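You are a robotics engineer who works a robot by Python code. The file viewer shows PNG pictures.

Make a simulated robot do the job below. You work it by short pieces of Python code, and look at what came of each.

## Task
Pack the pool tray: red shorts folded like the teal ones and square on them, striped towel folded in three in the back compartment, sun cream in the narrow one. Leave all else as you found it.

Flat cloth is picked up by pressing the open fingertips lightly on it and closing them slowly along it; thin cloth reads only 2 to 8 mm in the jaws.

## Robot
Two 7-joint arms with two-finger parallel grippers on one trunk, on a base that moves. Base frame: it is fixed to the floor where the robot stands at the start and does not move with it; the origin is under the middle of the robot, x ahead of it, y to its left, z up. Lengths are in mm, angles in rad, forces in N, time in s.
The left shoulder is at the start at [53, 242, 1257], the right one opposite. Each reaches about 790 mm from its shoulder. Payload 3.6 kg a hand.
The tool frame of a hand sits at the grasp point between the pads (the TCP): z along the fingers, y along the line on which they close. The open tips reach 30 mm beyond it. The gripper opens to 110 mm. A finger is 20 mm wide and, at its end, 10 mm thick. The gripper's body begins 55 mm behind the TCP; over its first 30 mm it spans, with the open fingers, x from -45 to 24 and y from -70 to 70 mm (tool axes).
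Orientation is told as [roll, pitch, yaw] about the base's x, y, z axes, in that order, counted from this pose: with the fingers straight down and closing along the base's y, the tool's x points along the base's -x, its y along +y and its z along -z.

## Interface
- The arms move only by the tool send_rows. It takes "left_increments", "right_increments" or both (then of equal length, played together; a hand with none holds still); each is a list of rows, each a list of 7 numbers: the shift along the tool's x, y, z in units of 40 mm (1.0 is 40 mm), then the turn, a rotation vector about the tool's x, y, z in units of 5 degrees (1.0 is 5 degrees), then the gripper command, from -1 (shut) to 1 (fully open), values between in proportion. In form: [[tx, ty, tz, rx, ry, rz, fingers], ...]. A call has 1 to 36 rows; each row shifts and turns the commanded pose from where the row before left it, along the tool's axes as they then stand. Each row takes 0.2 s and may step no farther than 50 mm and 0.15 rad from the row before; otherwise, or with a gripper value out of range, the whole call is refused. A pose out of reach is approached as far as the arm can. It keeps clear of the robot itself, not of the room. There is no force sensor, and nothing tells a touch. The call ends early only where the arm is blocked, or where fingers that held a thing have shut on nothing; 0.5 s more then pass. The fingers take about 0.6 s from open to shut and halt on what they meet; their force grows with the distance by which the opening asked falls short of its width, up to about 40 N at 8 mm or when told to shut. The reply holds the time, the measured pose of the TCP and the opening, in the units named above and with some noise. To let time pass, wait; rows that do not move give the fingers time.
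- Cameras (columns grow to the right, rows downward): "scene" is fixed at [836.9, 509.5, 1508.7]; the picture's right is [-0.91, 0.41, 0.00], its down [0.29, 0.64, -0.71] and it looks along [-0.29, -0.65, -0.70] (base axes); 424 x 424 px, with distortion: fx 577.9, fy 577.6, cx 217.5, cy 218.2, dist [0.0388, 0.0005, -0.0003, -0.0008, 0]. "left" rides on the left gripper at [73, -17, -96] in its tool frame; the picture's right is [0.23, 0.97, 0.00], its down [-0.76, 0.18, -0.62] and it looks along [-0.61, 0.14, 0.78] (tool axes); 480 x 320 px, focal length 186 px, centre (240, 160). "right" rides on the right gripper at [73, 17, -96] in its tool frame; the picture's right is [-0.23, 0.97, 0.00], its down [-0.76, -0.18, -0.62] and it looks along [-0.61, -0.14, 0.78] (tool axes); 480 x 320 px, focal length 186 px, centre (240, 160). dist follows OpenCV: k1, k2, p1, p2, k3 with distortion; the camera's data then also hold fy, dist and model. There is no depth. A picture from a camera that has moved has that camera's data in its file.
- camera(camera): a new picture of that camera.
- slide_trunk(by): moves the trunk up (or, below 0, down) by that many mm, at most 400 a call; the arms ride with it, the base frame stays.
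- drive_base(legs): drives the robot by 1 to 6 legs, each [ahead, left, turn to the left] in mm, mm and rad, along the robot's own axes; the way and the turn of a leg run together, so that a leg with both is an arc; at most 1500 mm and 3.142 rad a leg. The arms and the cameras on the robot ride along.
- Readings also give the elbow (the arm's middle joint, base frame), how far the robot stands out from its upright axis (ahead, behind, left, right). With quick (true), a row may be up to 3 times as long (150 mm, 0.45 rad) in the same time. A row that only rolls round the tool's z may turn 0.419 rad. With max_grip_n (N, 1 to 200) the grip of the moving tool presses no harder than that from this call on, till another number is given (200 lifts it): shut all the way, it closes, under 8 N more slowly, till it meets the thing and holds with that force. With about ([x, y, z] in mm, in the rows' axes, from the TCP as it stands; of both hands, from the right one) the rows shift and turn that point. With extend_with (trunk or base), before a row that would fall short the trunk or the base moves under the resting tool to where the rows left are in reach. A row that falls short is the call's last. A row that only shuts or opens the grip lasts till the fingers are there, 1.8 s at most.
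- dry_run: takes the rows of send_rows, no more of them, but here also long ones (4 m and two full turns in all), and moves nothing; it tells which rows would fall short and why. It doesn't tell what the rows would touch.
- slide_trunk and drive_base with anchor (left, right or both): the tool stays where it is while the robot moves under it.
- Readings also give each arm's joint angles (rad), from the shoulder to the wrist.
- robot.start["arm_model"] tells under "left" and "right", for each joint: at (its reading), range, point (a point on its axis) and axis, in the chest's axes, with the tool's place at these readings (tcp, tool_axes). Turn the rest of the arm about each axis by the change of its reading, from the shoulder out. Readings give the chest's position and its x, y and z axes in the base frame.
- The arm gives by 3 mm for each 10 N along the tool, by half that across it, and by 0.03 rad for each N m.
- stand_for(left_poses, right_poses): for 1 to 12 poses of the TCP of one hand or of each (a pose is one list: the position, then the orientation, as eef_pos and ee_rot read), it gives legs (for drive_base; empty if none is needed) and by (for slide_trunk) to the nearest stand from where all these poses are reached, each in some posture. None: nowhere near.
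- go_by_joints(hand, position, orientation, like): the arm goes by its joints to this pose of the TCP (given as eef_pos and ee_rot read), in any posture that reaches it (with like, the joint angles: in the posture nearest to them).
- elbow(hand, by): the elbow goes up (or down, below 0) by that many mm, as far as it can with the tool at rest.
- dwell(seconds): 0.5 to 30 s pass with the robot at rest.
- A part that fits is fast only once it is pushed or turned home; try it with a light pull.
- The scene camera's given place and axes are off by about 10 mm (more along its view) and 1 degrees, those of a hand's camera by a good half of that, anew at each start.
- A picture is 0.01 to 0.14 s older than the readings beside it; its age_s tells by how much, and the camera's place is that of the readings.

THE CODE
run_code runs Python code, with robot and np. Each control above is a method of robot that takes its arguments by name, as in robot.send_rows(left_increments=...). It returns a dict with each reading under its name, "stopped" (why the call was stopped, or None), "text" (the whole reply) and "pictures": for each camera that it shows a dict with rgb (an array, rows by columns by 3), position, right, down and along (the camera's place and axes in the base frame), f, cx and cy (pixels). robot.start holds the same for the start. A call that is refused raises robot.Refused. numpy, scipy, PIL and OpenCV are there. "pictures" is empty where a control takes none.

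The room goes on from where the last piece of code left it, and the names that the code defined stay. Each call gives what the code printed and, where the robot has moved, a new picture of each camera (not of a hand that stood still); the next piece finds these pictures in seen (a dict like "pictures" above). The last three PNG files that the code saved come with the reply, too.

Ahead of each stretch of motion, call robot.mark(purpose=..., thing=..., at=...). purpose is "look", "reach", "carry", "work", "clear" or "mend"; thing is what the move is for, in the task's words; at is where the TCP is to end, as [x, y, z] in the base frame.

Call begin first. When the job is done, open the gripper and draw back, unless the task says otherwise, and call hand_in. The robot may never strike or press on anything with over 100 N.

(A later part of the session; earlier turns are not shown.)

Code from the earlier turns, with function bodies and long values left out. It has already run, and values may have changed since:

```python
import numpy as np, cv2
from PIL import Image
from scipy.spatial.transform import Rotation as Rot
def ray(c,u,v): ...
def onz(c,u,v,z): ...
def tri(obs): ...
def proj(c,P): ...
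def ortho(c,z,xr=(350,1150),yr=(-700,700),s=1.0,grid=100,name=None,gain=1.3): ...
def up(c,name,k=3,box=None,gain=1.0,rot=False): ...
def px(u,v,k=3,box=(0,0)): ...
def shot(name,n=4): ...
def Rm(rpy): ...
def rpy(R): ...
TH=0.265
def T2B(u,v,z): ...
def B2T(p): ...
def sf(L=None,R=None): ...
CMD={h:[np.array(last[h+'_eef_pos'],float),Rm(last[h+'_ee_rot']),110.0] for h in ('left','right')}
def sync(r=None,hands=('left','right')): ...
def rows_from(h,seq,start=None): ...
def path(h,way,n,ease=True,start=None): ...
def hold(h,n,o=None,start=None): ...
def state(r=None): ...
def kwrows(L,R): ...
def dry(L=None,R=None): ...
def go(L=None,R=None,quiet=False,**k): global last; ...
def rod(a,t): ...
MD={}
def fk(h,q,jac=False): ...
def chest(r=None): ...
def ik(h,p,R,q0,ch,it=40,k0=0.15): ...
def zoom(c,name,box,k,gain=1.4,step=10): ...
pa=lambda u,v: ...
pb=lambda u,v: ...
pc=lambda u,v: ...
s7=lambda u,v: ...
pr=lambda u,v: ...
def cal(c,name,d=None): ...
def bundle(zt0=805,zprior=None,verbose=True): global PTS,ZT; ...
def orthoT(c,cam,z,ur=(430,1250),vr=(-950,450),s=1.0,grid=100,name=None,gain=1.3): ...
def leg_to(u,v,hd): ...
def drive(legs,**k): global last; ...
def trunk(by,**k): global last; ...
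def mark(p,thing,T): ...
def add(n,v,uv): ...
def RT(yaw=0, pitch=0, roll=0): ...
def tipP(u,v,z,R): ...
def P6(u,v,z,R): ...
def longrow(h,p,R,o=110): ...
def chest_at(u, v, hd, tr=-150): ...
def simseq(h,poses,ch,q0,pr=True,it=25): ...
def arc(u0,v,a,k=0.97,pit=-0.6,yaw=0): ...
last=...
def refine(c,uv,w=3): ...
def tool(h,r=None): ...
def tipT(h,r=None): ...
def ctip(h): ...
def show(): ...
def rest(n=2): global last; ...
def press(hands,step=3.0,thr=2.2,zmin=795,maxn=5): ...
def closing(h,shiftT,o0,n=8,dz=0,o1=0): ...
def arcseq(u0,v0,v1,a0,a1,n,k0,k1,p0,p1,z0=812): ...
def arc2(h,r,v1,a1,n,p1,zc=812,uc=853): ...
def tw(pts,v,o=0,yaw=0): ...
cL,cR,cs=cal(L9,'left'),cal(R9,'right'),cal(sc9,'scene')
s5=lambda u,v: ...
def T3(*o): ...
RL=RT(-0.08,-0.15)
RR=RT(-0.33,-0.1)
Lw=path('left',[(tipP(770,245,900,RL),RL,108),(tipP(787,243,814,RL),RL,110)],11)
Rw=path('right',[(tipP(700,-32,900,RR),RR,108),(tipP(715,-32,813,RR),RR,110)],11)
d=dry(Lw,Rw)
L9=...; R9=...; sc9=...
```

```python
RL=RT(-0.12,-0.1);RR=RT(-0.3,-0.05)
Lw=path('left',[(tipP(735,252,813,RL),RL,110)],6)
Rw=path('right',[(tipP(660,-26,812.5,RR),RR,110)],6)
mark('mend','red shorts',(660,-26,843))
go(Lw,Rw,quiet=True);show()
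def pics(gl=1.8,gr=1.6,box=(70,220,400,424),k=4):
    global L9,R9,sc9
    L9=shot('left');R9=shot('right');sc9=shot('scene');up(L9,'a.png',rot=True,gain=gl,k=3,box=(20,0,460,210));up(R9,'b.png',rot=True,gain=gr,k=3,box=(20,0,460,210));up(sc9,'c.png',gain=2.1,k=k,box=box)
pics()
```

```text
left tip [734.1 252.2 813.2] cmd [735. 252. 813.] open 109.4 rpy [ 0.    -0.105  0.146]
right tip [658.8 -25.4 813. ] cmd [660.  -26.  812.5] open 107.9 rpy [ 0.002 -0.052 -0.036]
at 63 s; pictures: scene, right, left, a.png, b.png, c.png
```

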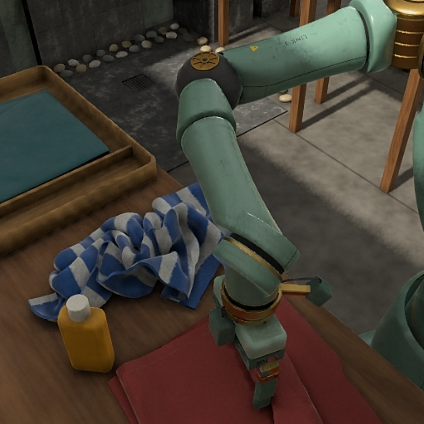

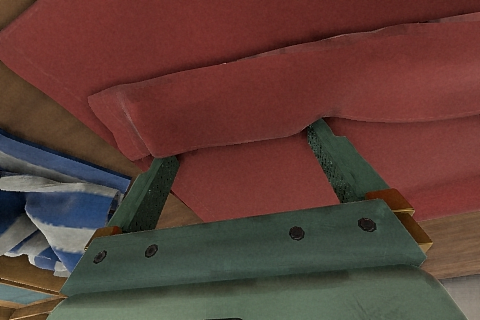

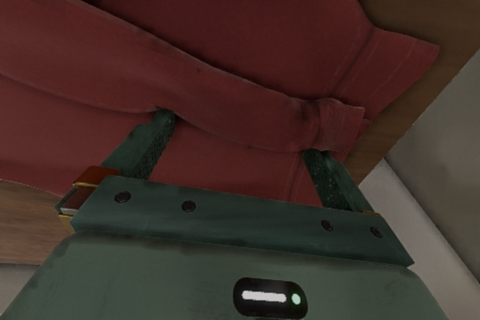

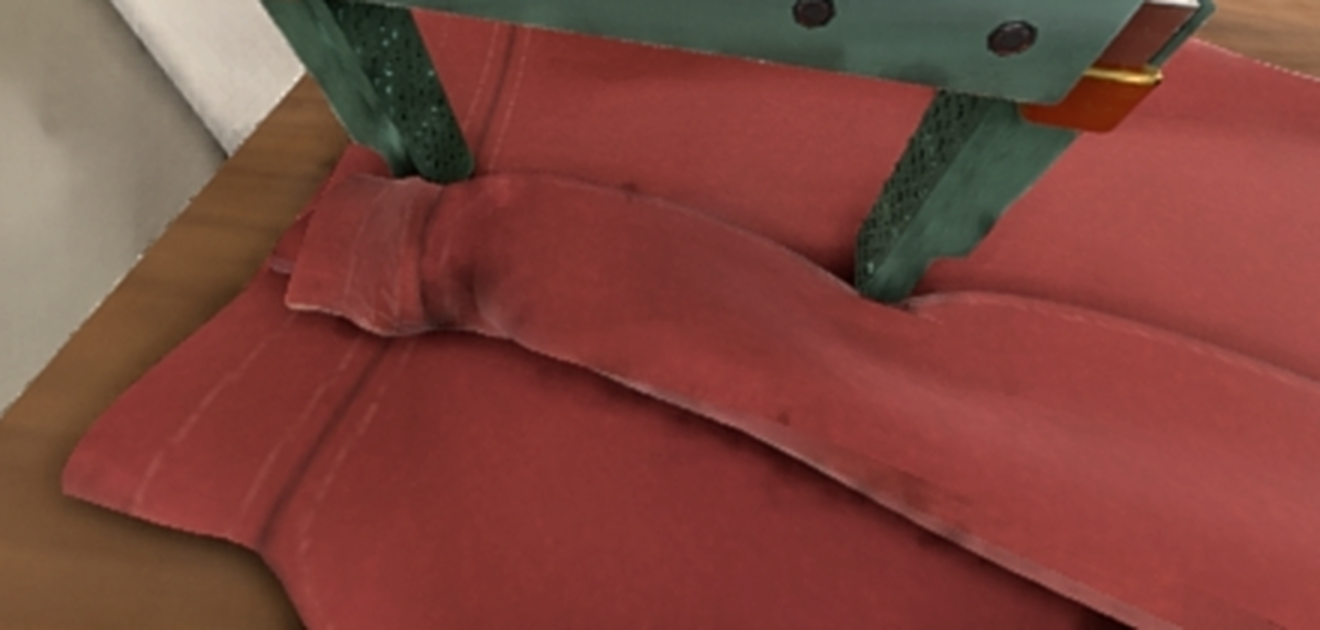

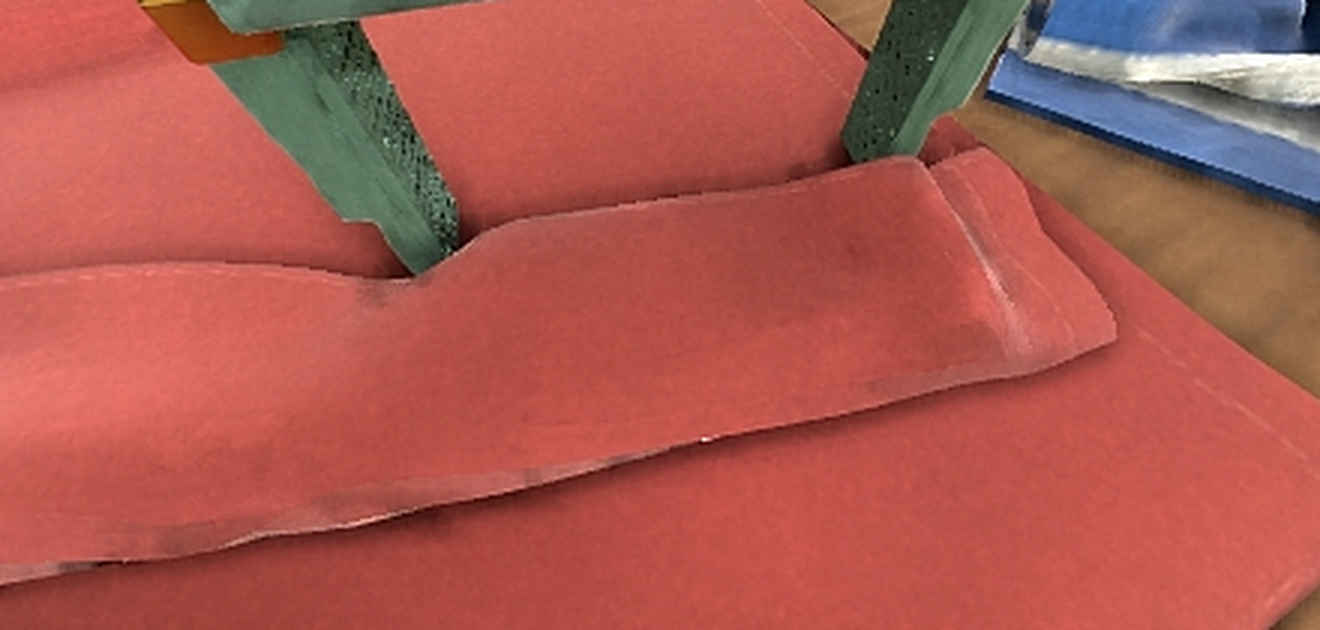

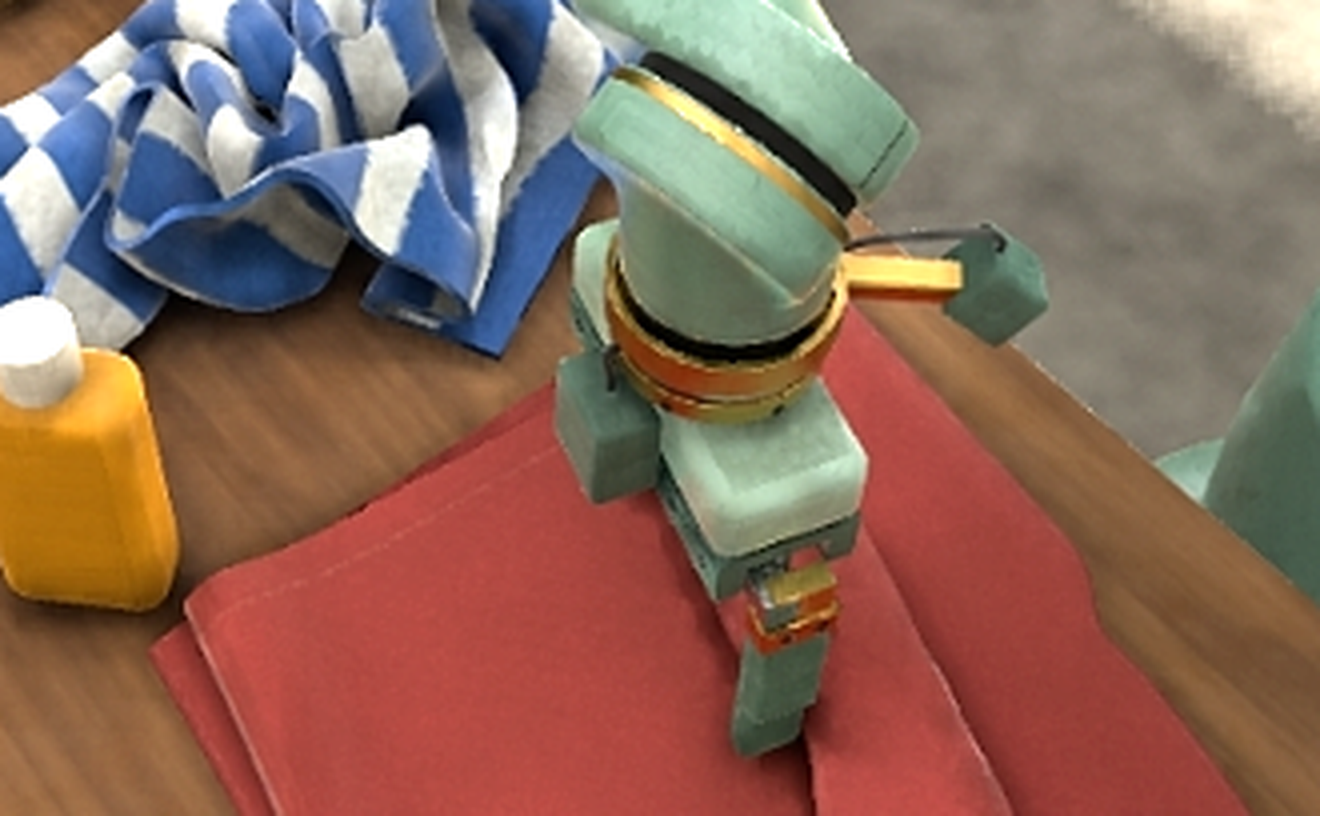

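```python
RL=RT(-0.25,-0.08);RR=RT(-0.2,-0.05)
Lw=path('left',[(tipP(675,266,813.5,RL),RL,110)],6)
Rw=path('right',[(tipP(588,-20,813,RR),RR,110)],6)
mark('mend','red shorts',(588,-20,843))
go(Lw,Rw,quiet=True);show();pics()
```

```text
left tip [674.3 266.4 814.1] cmd [675.  266.  813.5] open 109.4 rpy [ 0.002 -0.085  0.012]
right tip [586.6 -19.6 813.6] cmd [588. -20. 813.] open 107.9 rpy [ 0.002 -0.052  0.063]
at 65 s; pictures: scene, right, left, a.png, b.png, c.png
```

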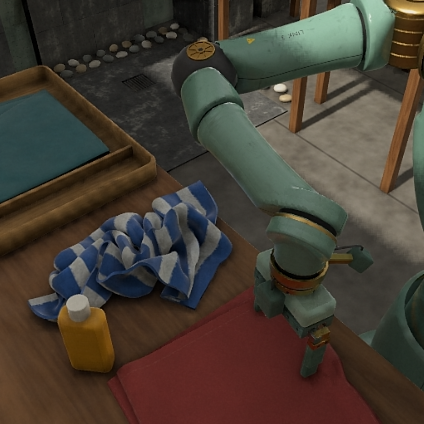

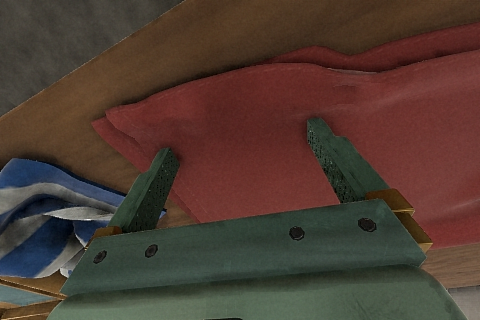

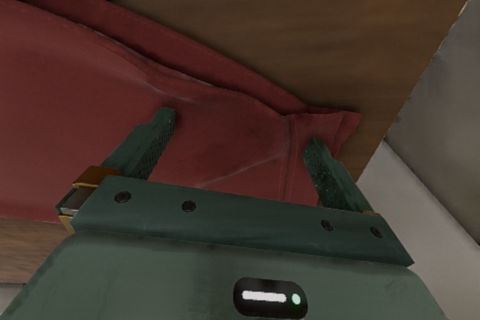

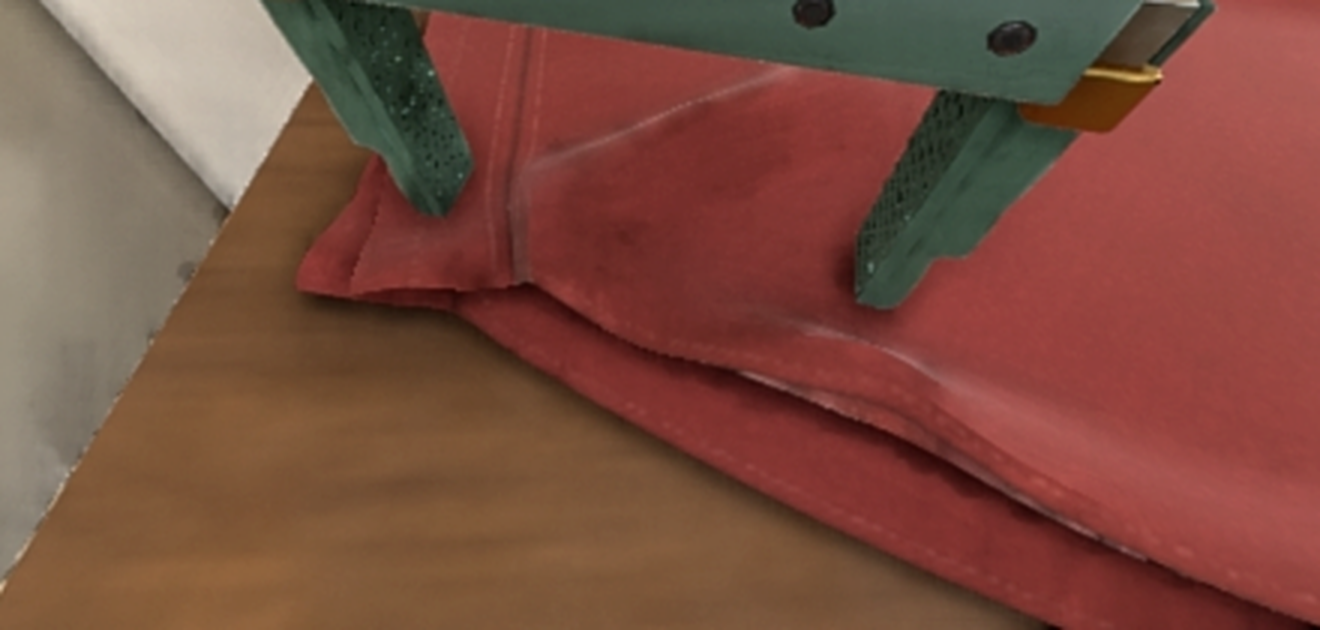

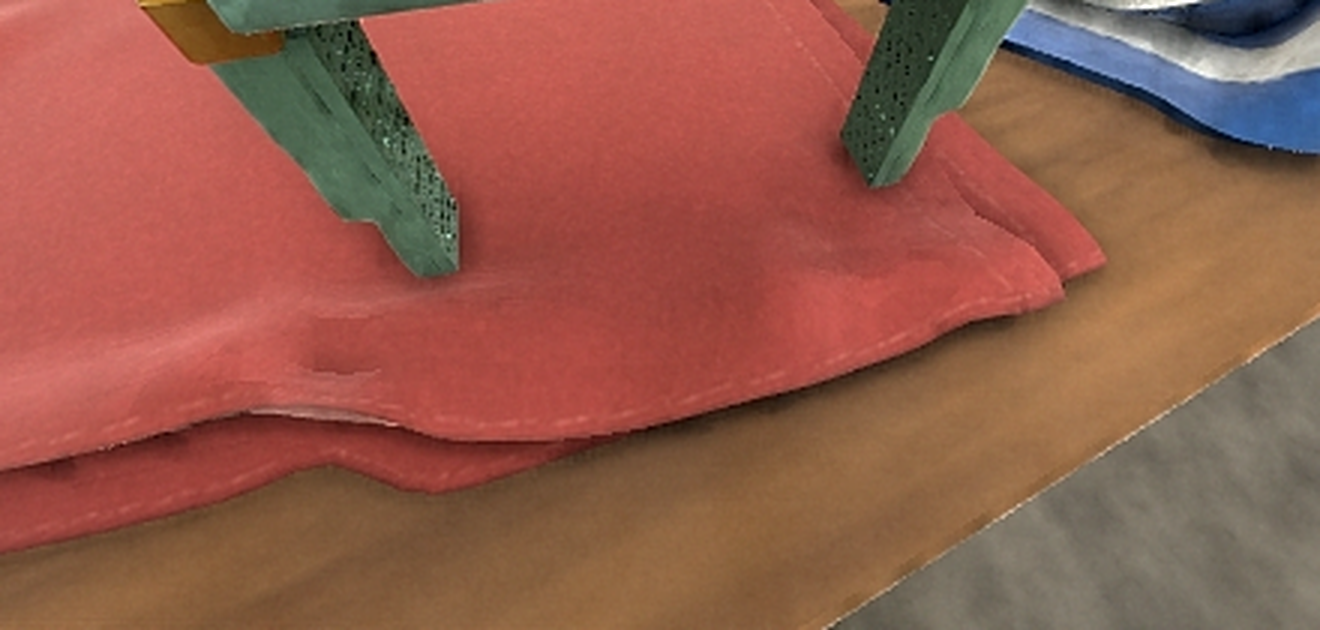

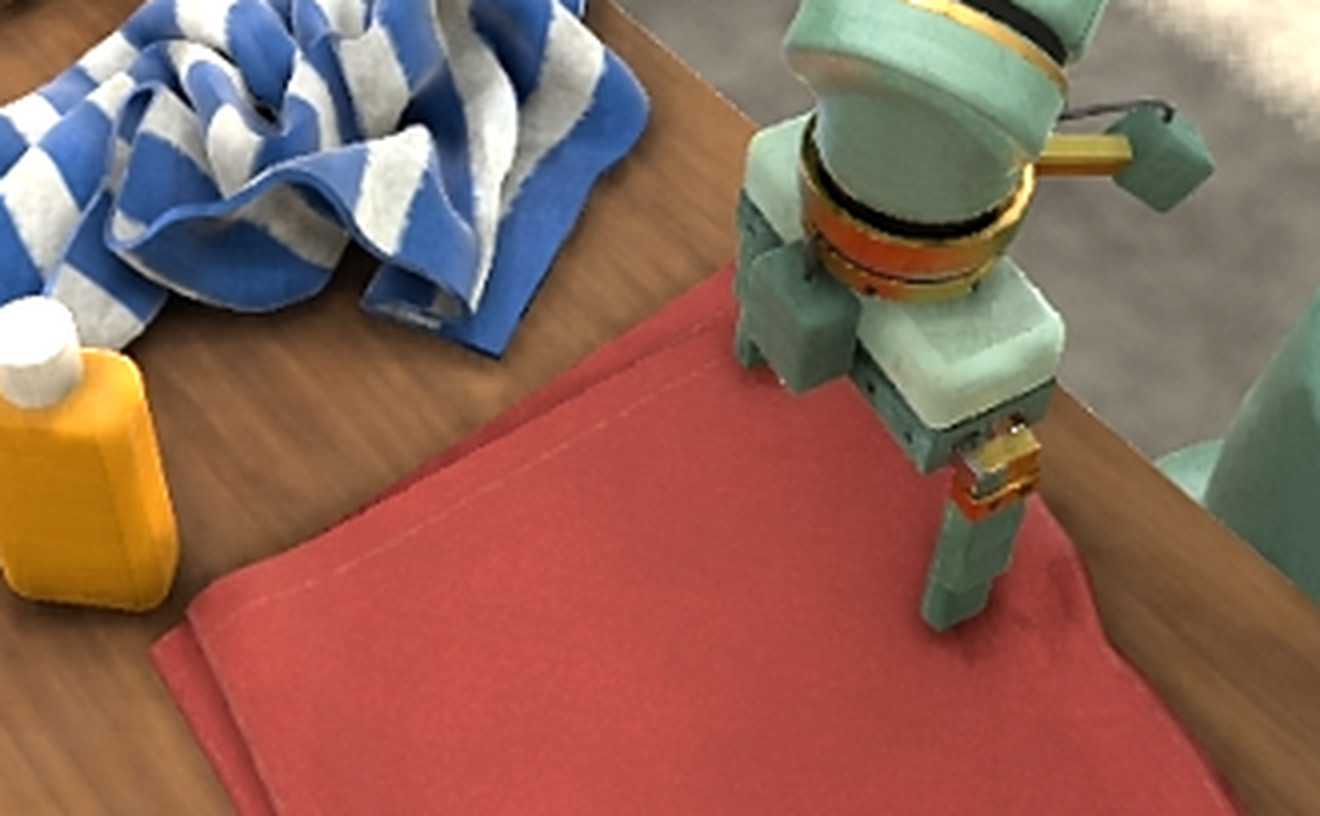

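```python
ql=np.array(last['left_joint angles']);qr=np.array(last['right_joint angles'])
ch=chest_at(195,125,-0.5)
Rp=RT(0,-0.3)
q,_=simseq('left',[(tipP(752,v,z,Rp),Rp) for v,z in ((-95,960),(-95,810),(0,920),(100,950),(230,840))],ch,ql,it=60)
for yw,pt in ((0,-0.3),(-1.57,0),(-3.14,0)):
    R=RT(yw,pt);q,_=simseq('left',[(tipP(810,100,z,R),R) for z in (900,815)],ch,q,it=60)
q2,_=simseq('right',[(tipP(555,v,z,Rp),Rp) for v,z in ((-95,960),(-95,810),(0,920),(100,950),(230,840))],ch,qr,it=60)
R=RT(0,0);q2,_=simseq('right',[(tipP(585,100,z,R),R) for z in (900,815,1120)],ch,q2,it=60)
R=RT(-3.14,0);q,_=simseq('left',[(tipP(810,100,z,R),R) for z in (1120,)],ch,q,it=60)
print('tray')
ch2=chest_at(200,-665,0,-150)
R=RT(-1.57,0);simseq('left',[(tipP(u,-555,z,R),R) for u,z in ((820,1110),(700,980),(570,850))],ch2,q,it=80)
R=RT(1.57,0);simseq('right',[(tipP(u,-780,z,R),R) for u,z in ((820,1110),(700,980),(570,850))],ch2,q2,it=80);
```

```text
   left [743. -95. 989.] [ 2.07  0.27 -1.75  1.47  2.13 -1.86  2.27] 0 [ 687.  194. 1182.]
   left [743. -95. 839.] [ 1.7   0.27 -1.69  1.45  1.73 -1.75  2.28] 0 [ 694.  190. 1069.]
   left [743.   0. 949.] [ 2.03  0.57 -1.78  1.84  2.01 -1.81  2.33] 0 [ 706.  287. 1162.]
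   left [743. 100. 979.] [ 2.14  0.9  -1.79  2.1   2.08 -1.88  2.28] 0 [ 688.  389. 1171.]
   left [743. 230. 869.] [ 1.64  1.37 -1.61  2.3   1.64 -1.7   2.  ] 0 [ 621.  509. 1089.]
   left [801. 100. 929.] [ 1.85  0.9  -1.62  1.91  1.89 -1.86  2.1 ] 0 [ 697.  385. 1114.]
   left [801. 100. 844.] [ 1.6   0.89 -1.57  1.88  1.64 -1.74  2.06] 0 [ 694.  383. 1061.]
   left [810. 100. 930.] [ 1.81  0.85 -1.53  1.64  2.23 -1.98  0.37] 0 [ 702.  368. 1107.]
   left [810. 100. 845.] [ 1.59  0.83 -1.49  1.61  2.   -1.82  0.28] 0 [ 699.  366. 1059.]
   left [810. 100. 930.] [ 1.78  0.85 -1.49  1.64  2.23 -2.   -1.19] 0 [ 702.  368. 1102.]
   left [810. 100. 845.] [ 1.58  0.83 -1.47  1.61  2.   -1.83 -1.29] 0 [ 698.  366. 1056.]
   right [546. -95. 989.] [ 2.03  0.41 -1.56  2.17  2.05 -1.74  1.81] 0 [ 373. -360. 1174.]
   right [546. -95. 839.] [ 1.6   0.41 -1.67  2.15  1.56 -1.72  1.82] 0 [ 376. -360. 1042.]
   right [546.   0. 949.] [ 2.01  0.09 -1.64  2.09  1.94 -1.69  2.04] 0 [ 436. -282. 1167.]
   right [546. 100. 979.] [ 2.16 -0.22 -1.59  1.87  2.07 -1.65  2.11] 0 [ 458. -184. 1208.]
   right [546. 230. 869.] [ 1.56 -0.38 -1.65  1.51  1.73 -2.    2.28] 143 [ 472. -139. 1035.]
   right [585. 100. 930.] [ 1.87 -0.3  -1.58  1.49  2.24 -1.88  1.89] 0 [ 478. -169. 1124.]
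   right [585. 100. 845.] [ 1.61 -0.3  -1.63  1.47  1.99 -1.88  1.87] 0 [ 473. -167. 1047.]
   right [ 585.  100. 1150.] [ 2.36 -0.33 -1.34  1.15  2.84 -2.26  1.92] 8 [ 438. -136. 1261.]
   left [ 810.  100. 1150.] [ 2.44  0.67 -1.84  1.32  2.84 -2.32 -1.15] 8 [ 670.  338. 1253.]
tray
   left [ 820. -555. 1140.] [ 2.19  0.12 -1.51  0.72  2.74 -2.49  0.06] 0 [ 589. -416. 1225.]
   left [ 700. -555. 1010.] [ 2.08  0.52 -1.63  1.74  2.47 -1.96  0.29] 0 [ 575. -295. 1182.]
   left [ 570. -555.  880.] [ 1.81  0.61 -1.71  2.29  2.04 -1.76  0.65] 0 [ 572. -268. 1104.]
   right [ 820. -780. 1140.] [ 2.19  0.13 -1.52  0.73  2.74 -2.49  0.05] 0 [ 588. -919. 1225.]
   right [ 700. -780. 1010.] [ 2.08  0.53 -1.64  1.75  2.47 -1.96  0.28] 0 [  573. -1039.  1182.]
   right [ 570. -780.  880.] [ 1.81  0.63 -1.71  2.3   2.03 -1.76  0.64] 0 [  569. -1067.  1104.]
at 65 s; pictures: none, as the robot has not moved
```

```python
def margin(h,q):
    rg=MD[h]['rg'].copy();rg[3,0]=0.5
    return np.minimum(q-rg[:,0],rg[:,1]-q).min()
def evalstand(ch,LP,RP,ql,qr,it=40):
    m=9
    for h,P,q in (('left',LP,ql),('right',RP,qr)):
        for p,R in P:
            q,e,_=ik(h,p,R,q,ch,it);m=min(m,margin(h,q)-e/50)
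    return m
R0v=RT(0,-0.1);R180=RT(-3.14,0)
LP=[(tipP(752,v,z,Rp),Rp) for v,z in ((-95,810),(100,950),(250,840))]+[(tipP(810,100,815,RT(-1.57)),RT(-1.57)),(tipP(810,100,815,R180),R180),(tipP(790,100,1080,R180),R180)]
RP=[(tipP(555,v,z,Rp),Rp) for v,z in ((-95,810),(100,950),(250,840))]+[(tipP(585,100,815,R0v),R0v),(tipP(570,100,1080,R0v),R0v)]
res=[]
for bu in (170,200,230):
    for bv in (110,150,190):
        for hd in (-0.15,-0.3,-0.45):
            res.append((round(evalstand(chest_at(bu,bv,hd),LP,RP,ql,qr,25),2),bu,bv,hd))
print(sorted(res)[::-1][:8])
```

```text
[(np.float64(0.03), 230, 190, -0.3), (np.float64(0.02), 200, 190, -0.3), (np.float64(-0.34), 170, 110, -0.15), (np.float64(-0.56), 200, 110, -0.15), (np.float64(-0.63), 170, 150, -0.3), (np.float64(-0.73), 200, 150, -0.3), (np.float64(-0.83), 200, 190, -0.45), (np.float64(-0.87), 170, 190, -0.45)]
at 65 s; pictures: none, as the robot has not moved
```

```python
def evalstand(ch,LP,RP,ql,qr,it=40,det=False):
    m=9;out=[]
    for h,P,q in (('left',LP,ql),('right',RP,qr)):
        for p,R in P:
            q,e,_=ik(h,p,R,q,ch,it);mm=margin(h,q)-e/50;m=min(m,mm);out.append((h[0],B2T(p).round().tolist(),q.round(2).tolist(),round(float(mm),2)))
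    return out if det else m
Rq=RT(0,-0.15)
LP=[(tipP(752,v,z,Rp),Rp) for v,z in ((-95,810),(100,950),(240,840))]+[(tipP(810,100,815,RT(-1.57)),RT(-1.57)),(tipP(810,100,815,R180),R180),(tipP(760,100,1040,R180),R180)]
RP=[(tipP(555,v,z,Rq),Rq) for v,z in ((-95,810),(100,950),(240,840))]+[(tipP(585,100,815,R0v),R0v),(tipP(535,100,1040,R0v),R0v)]
res=[]
for tr in (-150,-60):
  for bu in (200,230,260):
    for bv in (120,160,200):
        for hd in (-0.1,-0.2,-0.3):
            res.append((round(float(evalstand(chest_at(bu,bv,hd,tr),LP,RP,ql,qr,30)),2),bu,bv,hd,tr))
res=sorted(res)[::-1];print(res[:10])
for r_ in res[:1]+[x for x in res if x[4]==-150][:1]:
    print(r_)
    for o in evalstand(chest_at(*r_[1:]),LP,RP,ql,qr,50,True):print(o)
```

```text
[(0.08, 260, 160, -0.3, -60), (0.06, 230, 160, -0.3, -60), (0.05, 230, 120, -0.2, -60), (0.04, 260, 200, -0.3, -150), (0.04, 260, 120, -0.2, -60), (0.03, 230, 160, -0.2, -150), (0.02, 230, 200, -0.3, -150), (0.02, 200, 160, -0.3, -150), (-0.09, 230, 160, -0.3, -150), (-0.2, 200, 120, -0.2, -150)]
(0.08, 260, 160, -0.3, -60)
('l', [743.0, -95.0, 839.0], [1.31, -0.28, -1.57, 0.82, 1.39, -1.63, 1.98], 0.12)
('l', [743.0, 100.0, 979.0], [1.71, 0.45, -1.68, 1.91, 1.82, -1.85, 2.37], 0.61)
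('l', [743.0, 240.0, 869.0], [1.3, 0.88, -1.59, 2.11, 1.38, -1.71, 2.13], 0.4)
('l', [810.0, 100.0, 845.0], [1.33, 0.34, -1.47, 1.28, 1.76, -1.72, 0.2], 0.74)
('l', [810.0, 100.0, 845.0], [1.28, 0.33, -1.39, 1.28, 1.73, -1.79, -1.36], 0.74)
('l', [760.0, 100.0, 1070.0], [1.87, 0.44, -1.57, 1.63, 2.37, -1.99, -0.99], 0.49)
('r', [551.0, -95.0, 840.0], [1.19, 0.81, -1.63, 2.24, 1.38, -1.69, 1.71], 0.27)
('r', [551.0, 100.0, 980.0], [1.82, 0.08, -1.74, 2.18, 1.93, -1.69, 2.33], 0.33)
('r', [551.0, 240.0, 870.0], [1.24, -0.31, -1.73, 1.67, 1.63, -1.99, 2.36], 0.09)
('r', [582.0, 100.0, 845.0], [1.26, 0.13, -1.7, 1.9, 1.58, -1.88, 2.11], 0.53)
('r', [532.0, 100.0, 1070.0], [2.14, 0.11, -1.64, 2.19, 2.28, -1.59, 2.22], 0.32)
(0.04, 260, 200, -0.3, -150)
('l', [743.0, -95.0, 839.0], [1.59, -0.35, -1.58, 0.89, 1.65, -1.81, 2.14], 0.05)
('l', [743.0, 100.0, 979.0], [2.15, 0.32, -1.77, 1.88, 2.12, -1.77, 2.38], 0.62)
('l', [743.0, 240.0, 869.0], [1.81, 0.79, -1.78, 2.26, 1.7, -1.78, 2.36], 0.26)
('l', [810.0, 100.0, 845.0], [1.62, 0.32, -1.53, 1.42, 1.99, -1.86, 0.43], 0.72)
('l', [810.0, 100.0, 845.0], [1.56, 0.31, -1.44, 1.43, 1.97, -1.94, -1.11], 0.71)
('l', [760.0, 100.0, 1070.0], [2.17, 0.31, -1.58, 1.52, 2.63, -2.09, -0.9], 0.23)
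('r', [551.0, -95.0, 840.0], [1.52, 1.0, -1.61, 2.47, 1.67, -1.77, 1.75], 0.04)
('r', [551.0, 100.0, 980.0], [2.25, 0.22, -1.65, 2.32, 2.23, -1.57, 2.24], 0.19)
('r', [551.0, 240.0, 870.0], [1.9, -0.3, -1.77, 1.95, 1.93, -1.65, 2.46], 0.1)
('r', [582.0, 100.0, 845.0], [1.8, 0.19, -1.82, 2.18, 1.82, -1.65, 2.22], 0.33)
('r', [532.0, 100.0, 1070.0], [2.42, 0.27, -1.48, 2.22, 2.63, -1.71, 2.16], 0.23)
at 65 s; pictures: none, as the robot has not moved
```

```python
def pre_drive(p,R,bu,bv,hd):
    x,y,h=last['robot x, y, heading'];t=T2B(bu,bv,0);Rz=Rot.from_euler('z',h-(TH+hd)).as_matrix()
    return np.array([x,y,0])+Rz@(p-t),Rz@R
ST=(228,155,-0.22)
pl,Rl=pre_drive(tipP(735,-20,950,Rp),Rp,*ST);pr_,Rr=pre_drive(tipP(552,-60,930,Rq),Rq,*ST)
print(B2T(pl),B2T(pr_))
Lw=path('left',[(CMD['left'][0]+[0,0,50],CMD['left'][1],100),(pl,Rl,68)],12)
Rw=path('right',[(CMD['right'][0]+[0,0,50],CMD['right'][1],100),(pr_,Rr,68)],12)
d=dry(Lw,Rw)
if 'every row' in d['text']:
    mark('reach','red shorts',B2T(pl))
    go(Lw,Rw,quiet=True)
    La=shot('left');Ra=shot('right');sca=shot('scene')
    mark('reach','red shorts',(726,-20,980))
    drive([leg_to(ST[0],ST[1],TH+ST[2])]);show();pics()
    orthoT(Ra,'right',813,ur=(480,900),vr=(-200,420),s=2,grid=50,gain=1.5,name='c.png');
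```

```text
[635.71953565  32.83180584 978.66009467] [472.71716353 -50.44154814 959.66313234]
every row is in reach
left T [727.6 -24.2 978.8] rpy [ 0.004 -0.299  0.26 ] open 68.4 | cmd-meas [0. 0. 0.] q [ 2.1  -0.02 -1.74  1.45  2.14 -1.77  2.23] elb [ 665.  264. 1190.]
right T [548.3 -63.6 959.8] rpy [ 0.    -0.15   0.262] open 69.2 | cmd-meas [0. 0. 0.] q [ 1.95  0.75 -1.52  2.48  2.22 -1.91  2.12] elb [ 469. -348. 1141.]
base T [230.8 152.1] 0.039 chest [ 310.  134. 1108.] [0.9727, 0.0383, -0.2287] t 69.4 stopped None [550.0, 320.0, 300.0, 500.0] [-221.0, 542.0]
left tip [736.4 -24.1 950.1] cmd [736.4 -24.1 950.1] open 68.4 rpy [ 0.004 -0.299  0.26 ]
right tip [552.8 -63.6 930.1] cmd [552.8 -63.6 930.1] open 69.2 rpy [ 0.    -0.15   0.262]
at 69 s; pictures: scene, right, left, a.png, b.png, c.png
```

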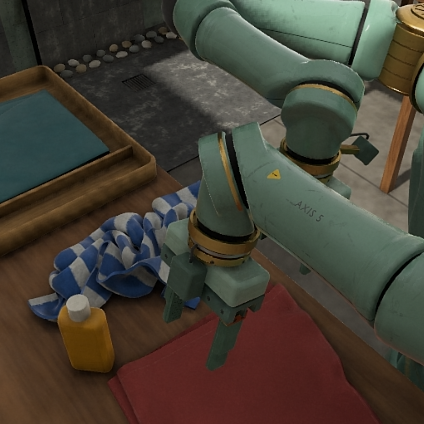

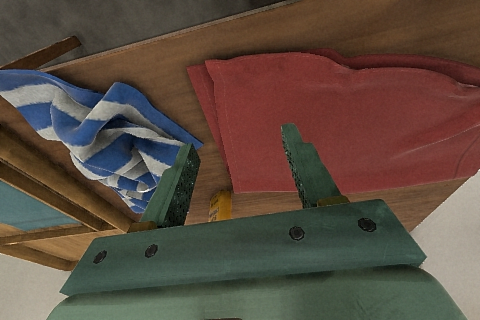

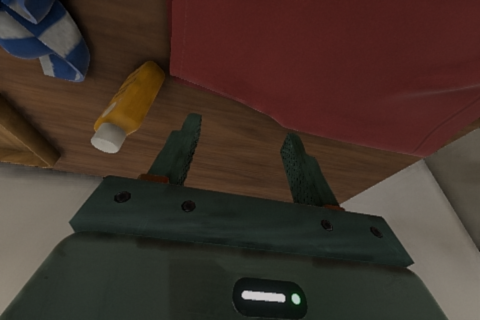

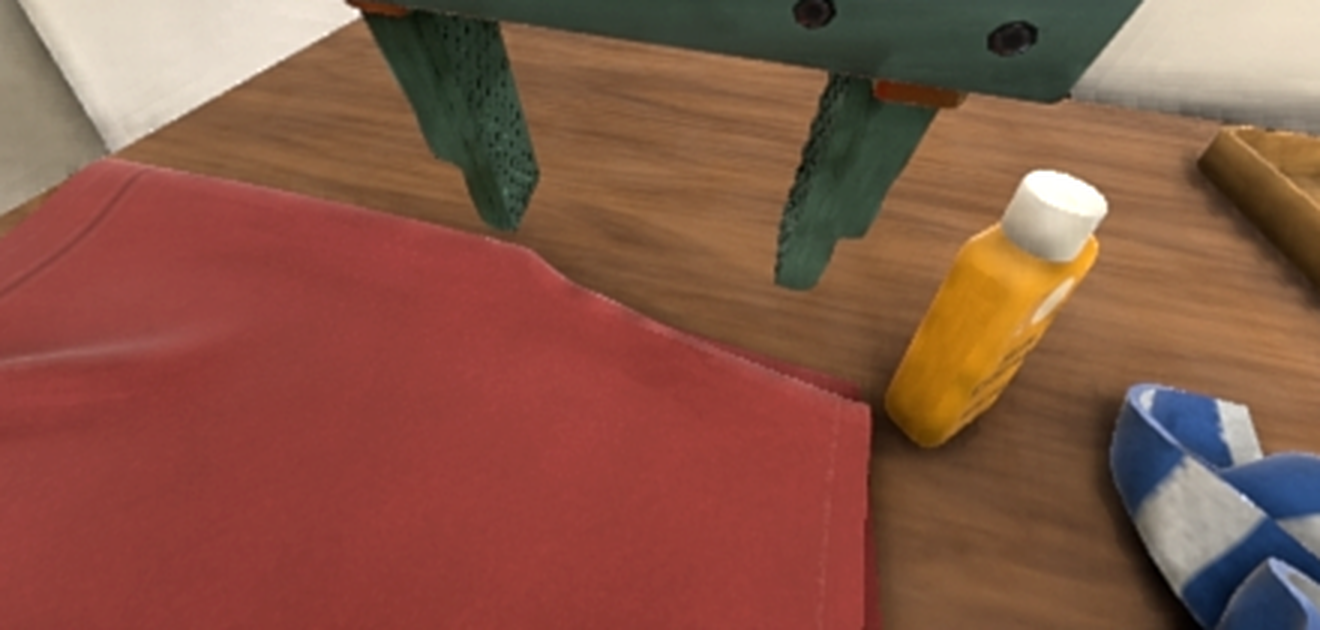

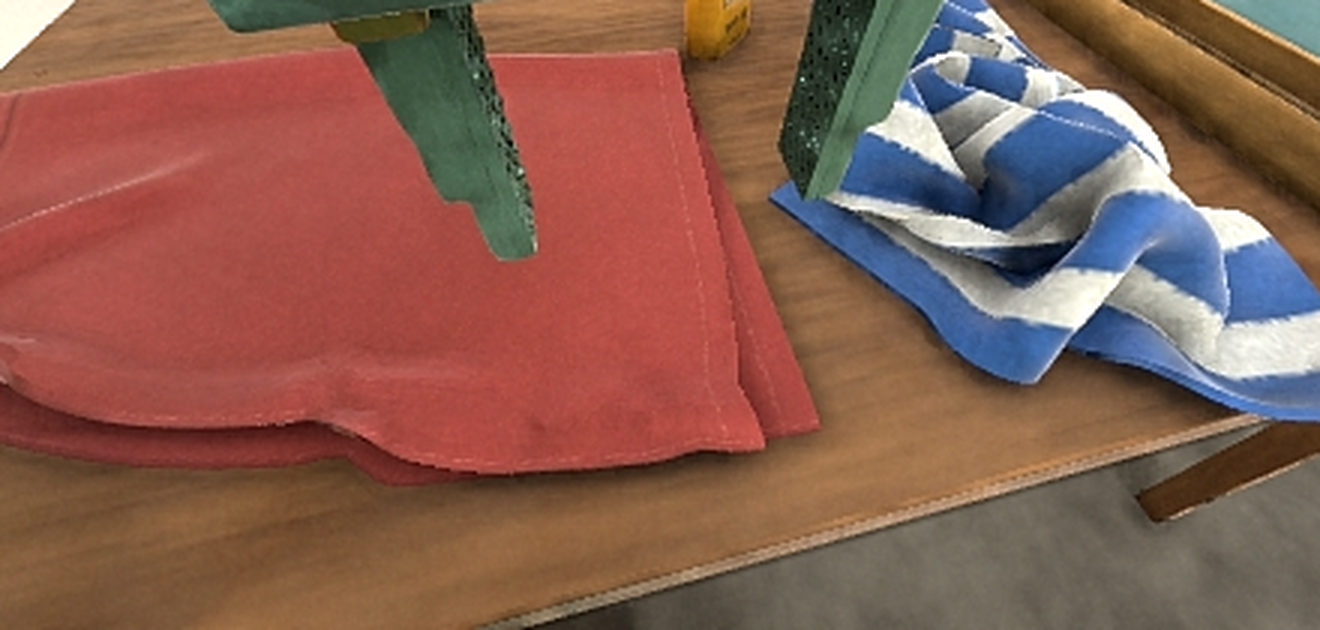

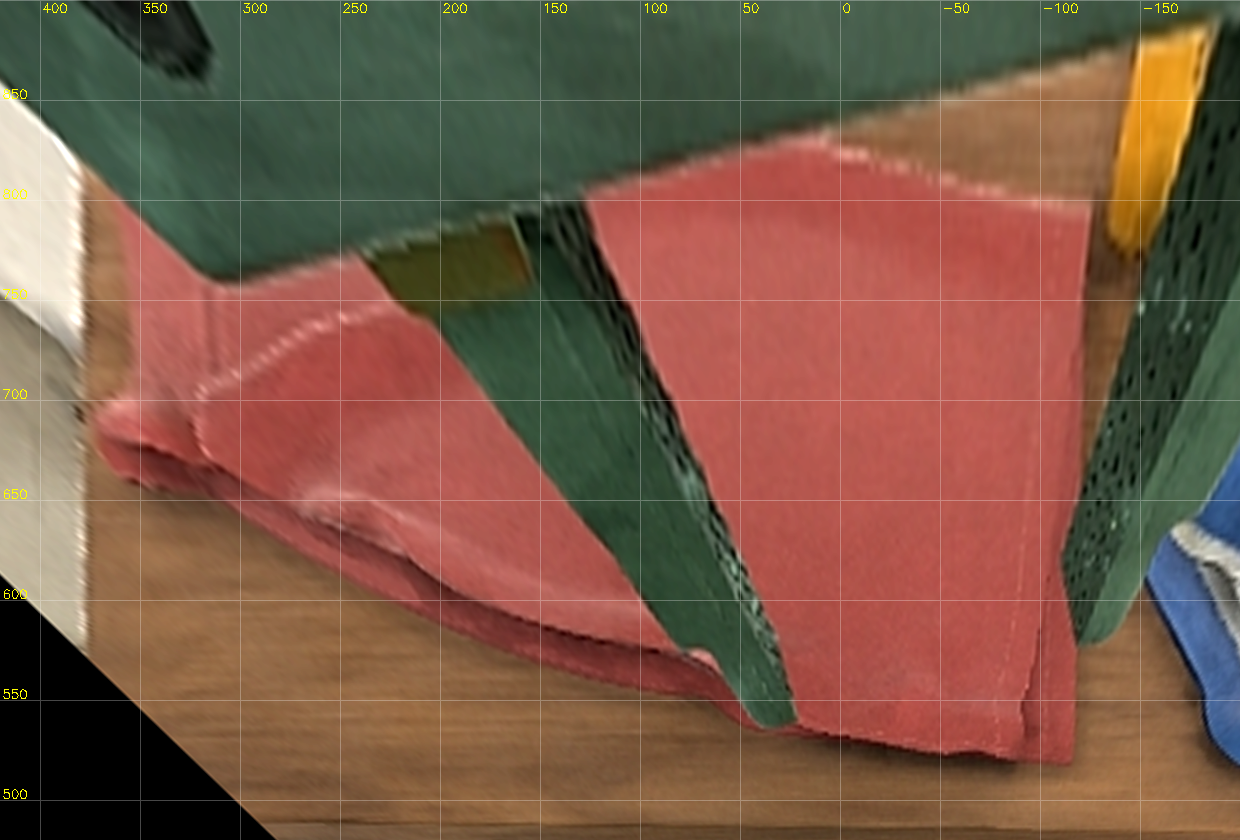

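```python
cL=cal(L9,'left');cR=cal(R9,'right')
pq=lambda u,v:px(1319-u,629-v,3,(20,0))
for uv in [(870,405),(868,520),(880,625),(930,446),(886,405)]:print('L',B2T(onz(cL,*pq(*uv),812)).round())
for uv in [(820,428),(765,448),(790,340)]:print('R',B2T(onz(cR,*pq(*uv),809)).round())
RL=RT(0,-0.3,0.04);RR=RT(0,-0.15,0.04)
Lw=path('left',[(tipP(742,-80,880,RL),RL,68),(tipP(748,-91,835,RL),RL,68),(tipP(750,-92,810.5,RL),RL,68)],10)
Rw=path('right',[(tipP(556,-86,860,RR),RR,68),(tipP(556,-89,809,RR),RR,68)],10)
d=dry(Lw,Rw)
# preview the rest of the fold from there
ext=lambda u,R:[(tipP(u,v,z,R),R,0) for v,z in ((-62,810),(-20,905),(80,945),(170,900),(225,835))]
dry(Lw+ext(750,RL),Rw+ext(556,RR));
```

```text
L [ 792. -127.  812.]
L [ 740. -121.  812.]
L [ 706. -122.  812.]
L [ 778. -152.  812.]
L [ 794. -135.  812.]
R [ 523. -116.  809.]
R [521. -93. 809.]
R [ 560. -119.  809.]
every row is in reach
right hand would fall short: row 13, 14, 15 (row 13: the arm would meet the robot's body; short by 4.0 mm and 0.0 rad; another posture of the arm reaches the last pose; with extend_with the robot looks for a place from which the rows are in reach)
at 69 s; pictures: scene
```

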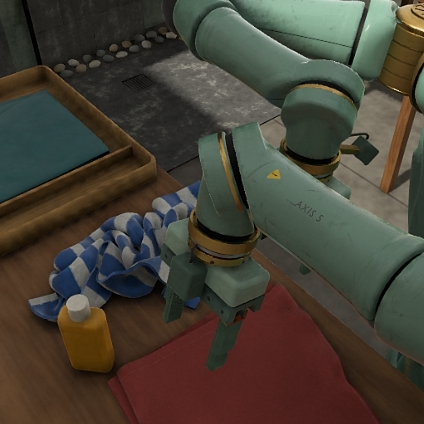

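```python
def ext(u,ps,yw=0): return [(tipP(u,v,z,RT(yw,p)),RT(yw,p),0) for (v,z),p in zip(((-62,810),(-20,900),(80,935),(170,895),(225,835)),ps)]
for ur,pr2 in ((556,0),(562,0.1),(566,0.2)):
    RR=RT(0,pr2*0.5,0.04)
    Rw=path('right',[(tipP(ur,-86,860,RR),RR,68),(tipP(ur,-89,809,RR),RR,68)],10)
    print(ur,pr2);dry(Lw+ext(750,[-0.3,-0.2,-0.05,0,0]),Rw+ext(ur,[pr2*.5,pr2,pr2,pr2,pr2]));
```

```text
556 0
every row is in reach
562 0.1
every row is in reach
566 0.2
every row is in reach
at 69 s; pictures: scene
```

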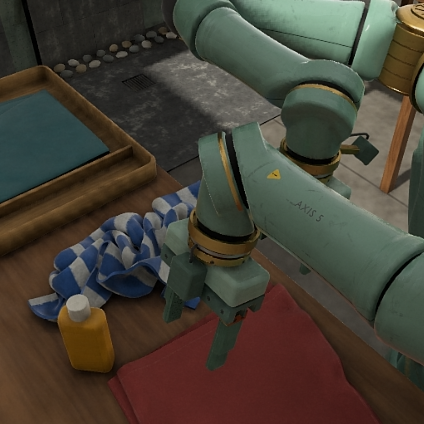

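```python
RR=RT(0,0,0.04)
Rw=path('right',[(tipP(555,-86,860,RR),RR,68),(tipP(555,-89,808,RR),RR,68)],10)
mark('reach','red shorts',(741,-92,839))
go(Lw+Lw[-1:],Rw+Rw[-1:],quiet=True);show()
press(['left','right'],step=2.0,thr=2.0,zmin=801,maxn=3)
pics()
```

```text
left tip [749.4 -91.5 810.8] cmd [750.  -92.  810.5] open 68.4 rpy [ 0.042 -0.302  0.261]
right tip [555.2 -88.8 808.6] cmd [555. -89. 808.] open 69.2 rpy [0.04  0.002 0.262]
left tip [749.8 -91.6 809.3] cmd [750.  -92.  808.5] open 68.4 rpy [ 0.042 -0.302  0.261]
right tip [554.6 -88.4 807. ] cmd [555. -89. 806.] open 69.0 rpy [0.04  0.002 0.262]
left tip [749.4 -91.5 808. ] cmd [750.  -92.  806.5] open 68.2 rpy [ 0.043 -0.302  0.26 ]
right tip [554.7 -88.7 805.1] cmd [555. -89. 804.] open 69.0 rpy [0.042 0.002 0.261]
left tip [749.3 -91.5 807.8] cmd [750.  -92.  804.5] open 68.2 rpy [ 0.047 -0.304  0.258]
right tip [554.6 -88.2 804.5] cmd [555. -89. 802.] open 69.0 rpy [0.044 0.    0.262]
at 74 s; pictures: scene, right, left, a.png, b.png, c.png
```

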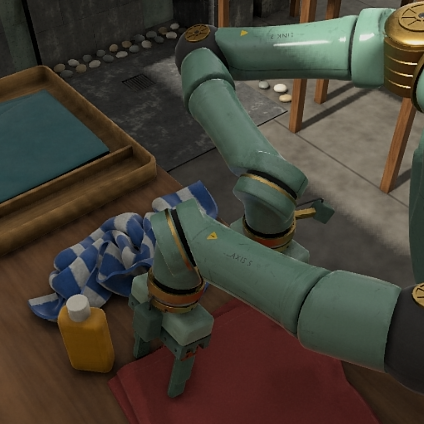

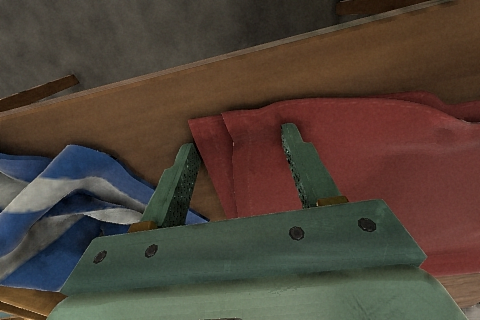

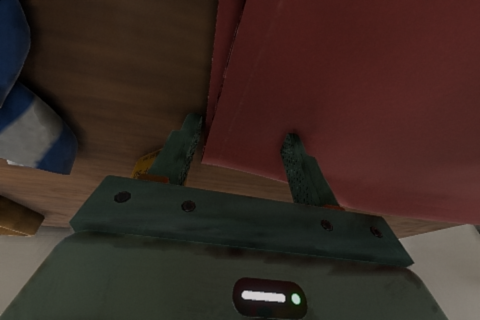

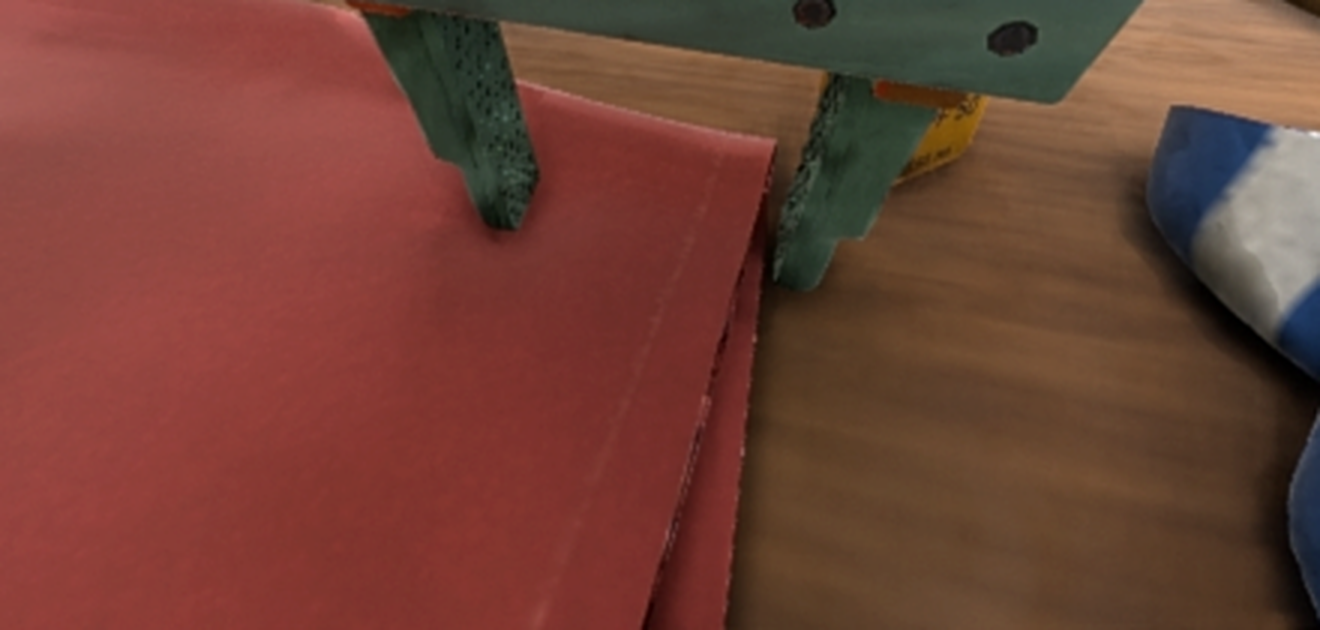

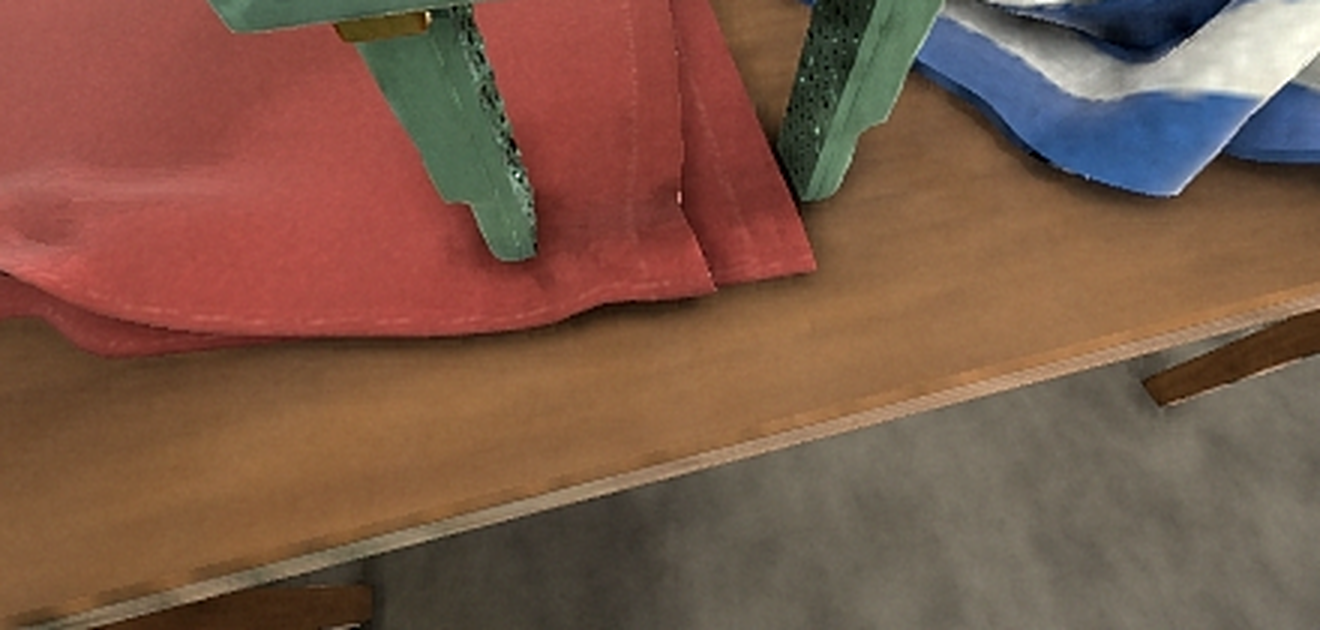

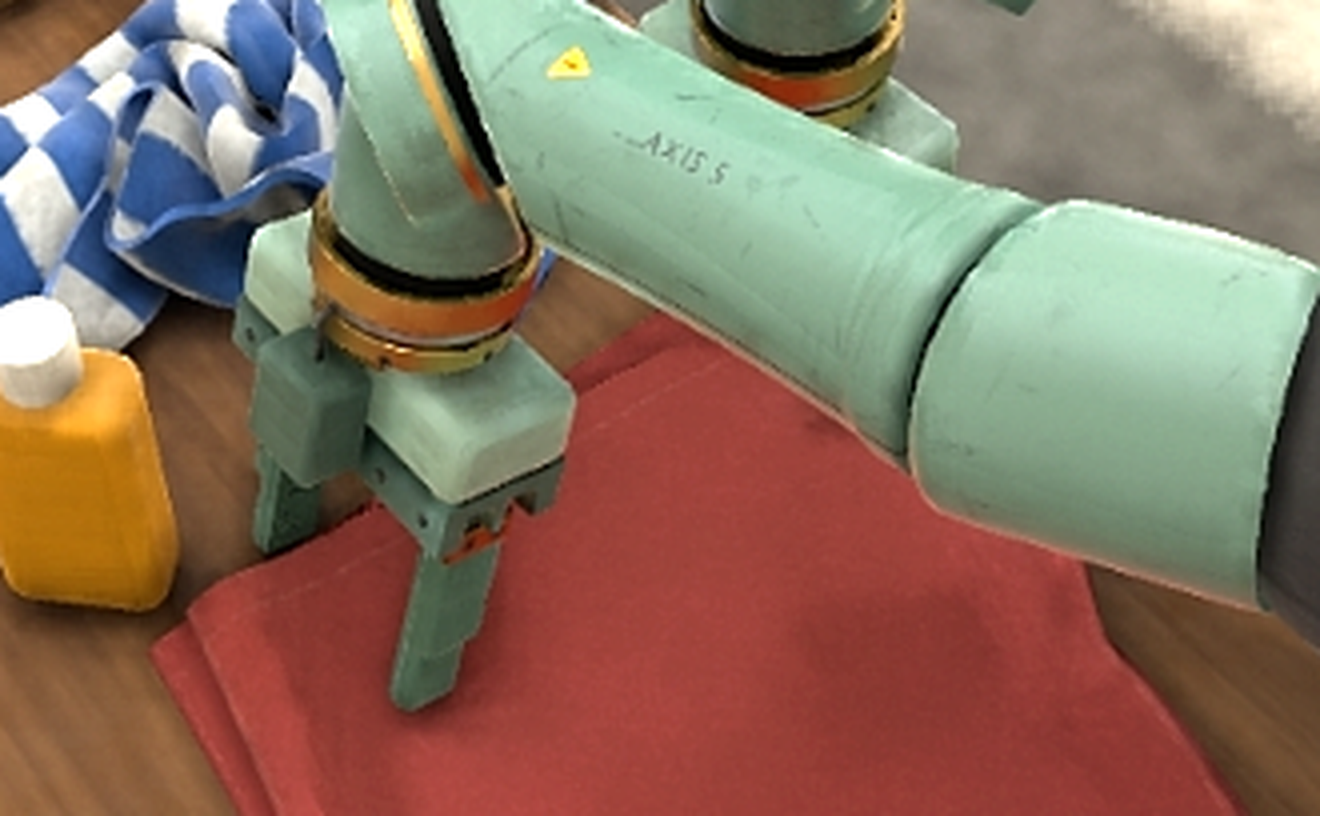

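```python
mark('work','red shorts',(741,-62,836))
go(closing('left',(0,29,0),68,dz=0.8),closing('right',(0,29,0),68,dz=0.2),quiet=True);show();pics()
```

```text
left tip [748.1 -64.  809.1] cmd [750.  -63.  805.3] open 7.2 rpy [ 0.04  -0.302  0.26 ]
right tip [555.  -60.5 805.6] cmd [555.  -60.  802.2] open 8.2 rpy [ 0.037 -0.005  0.267]
at 76 s; pictures: scene, right, left, a.png, b.png, c.png
```

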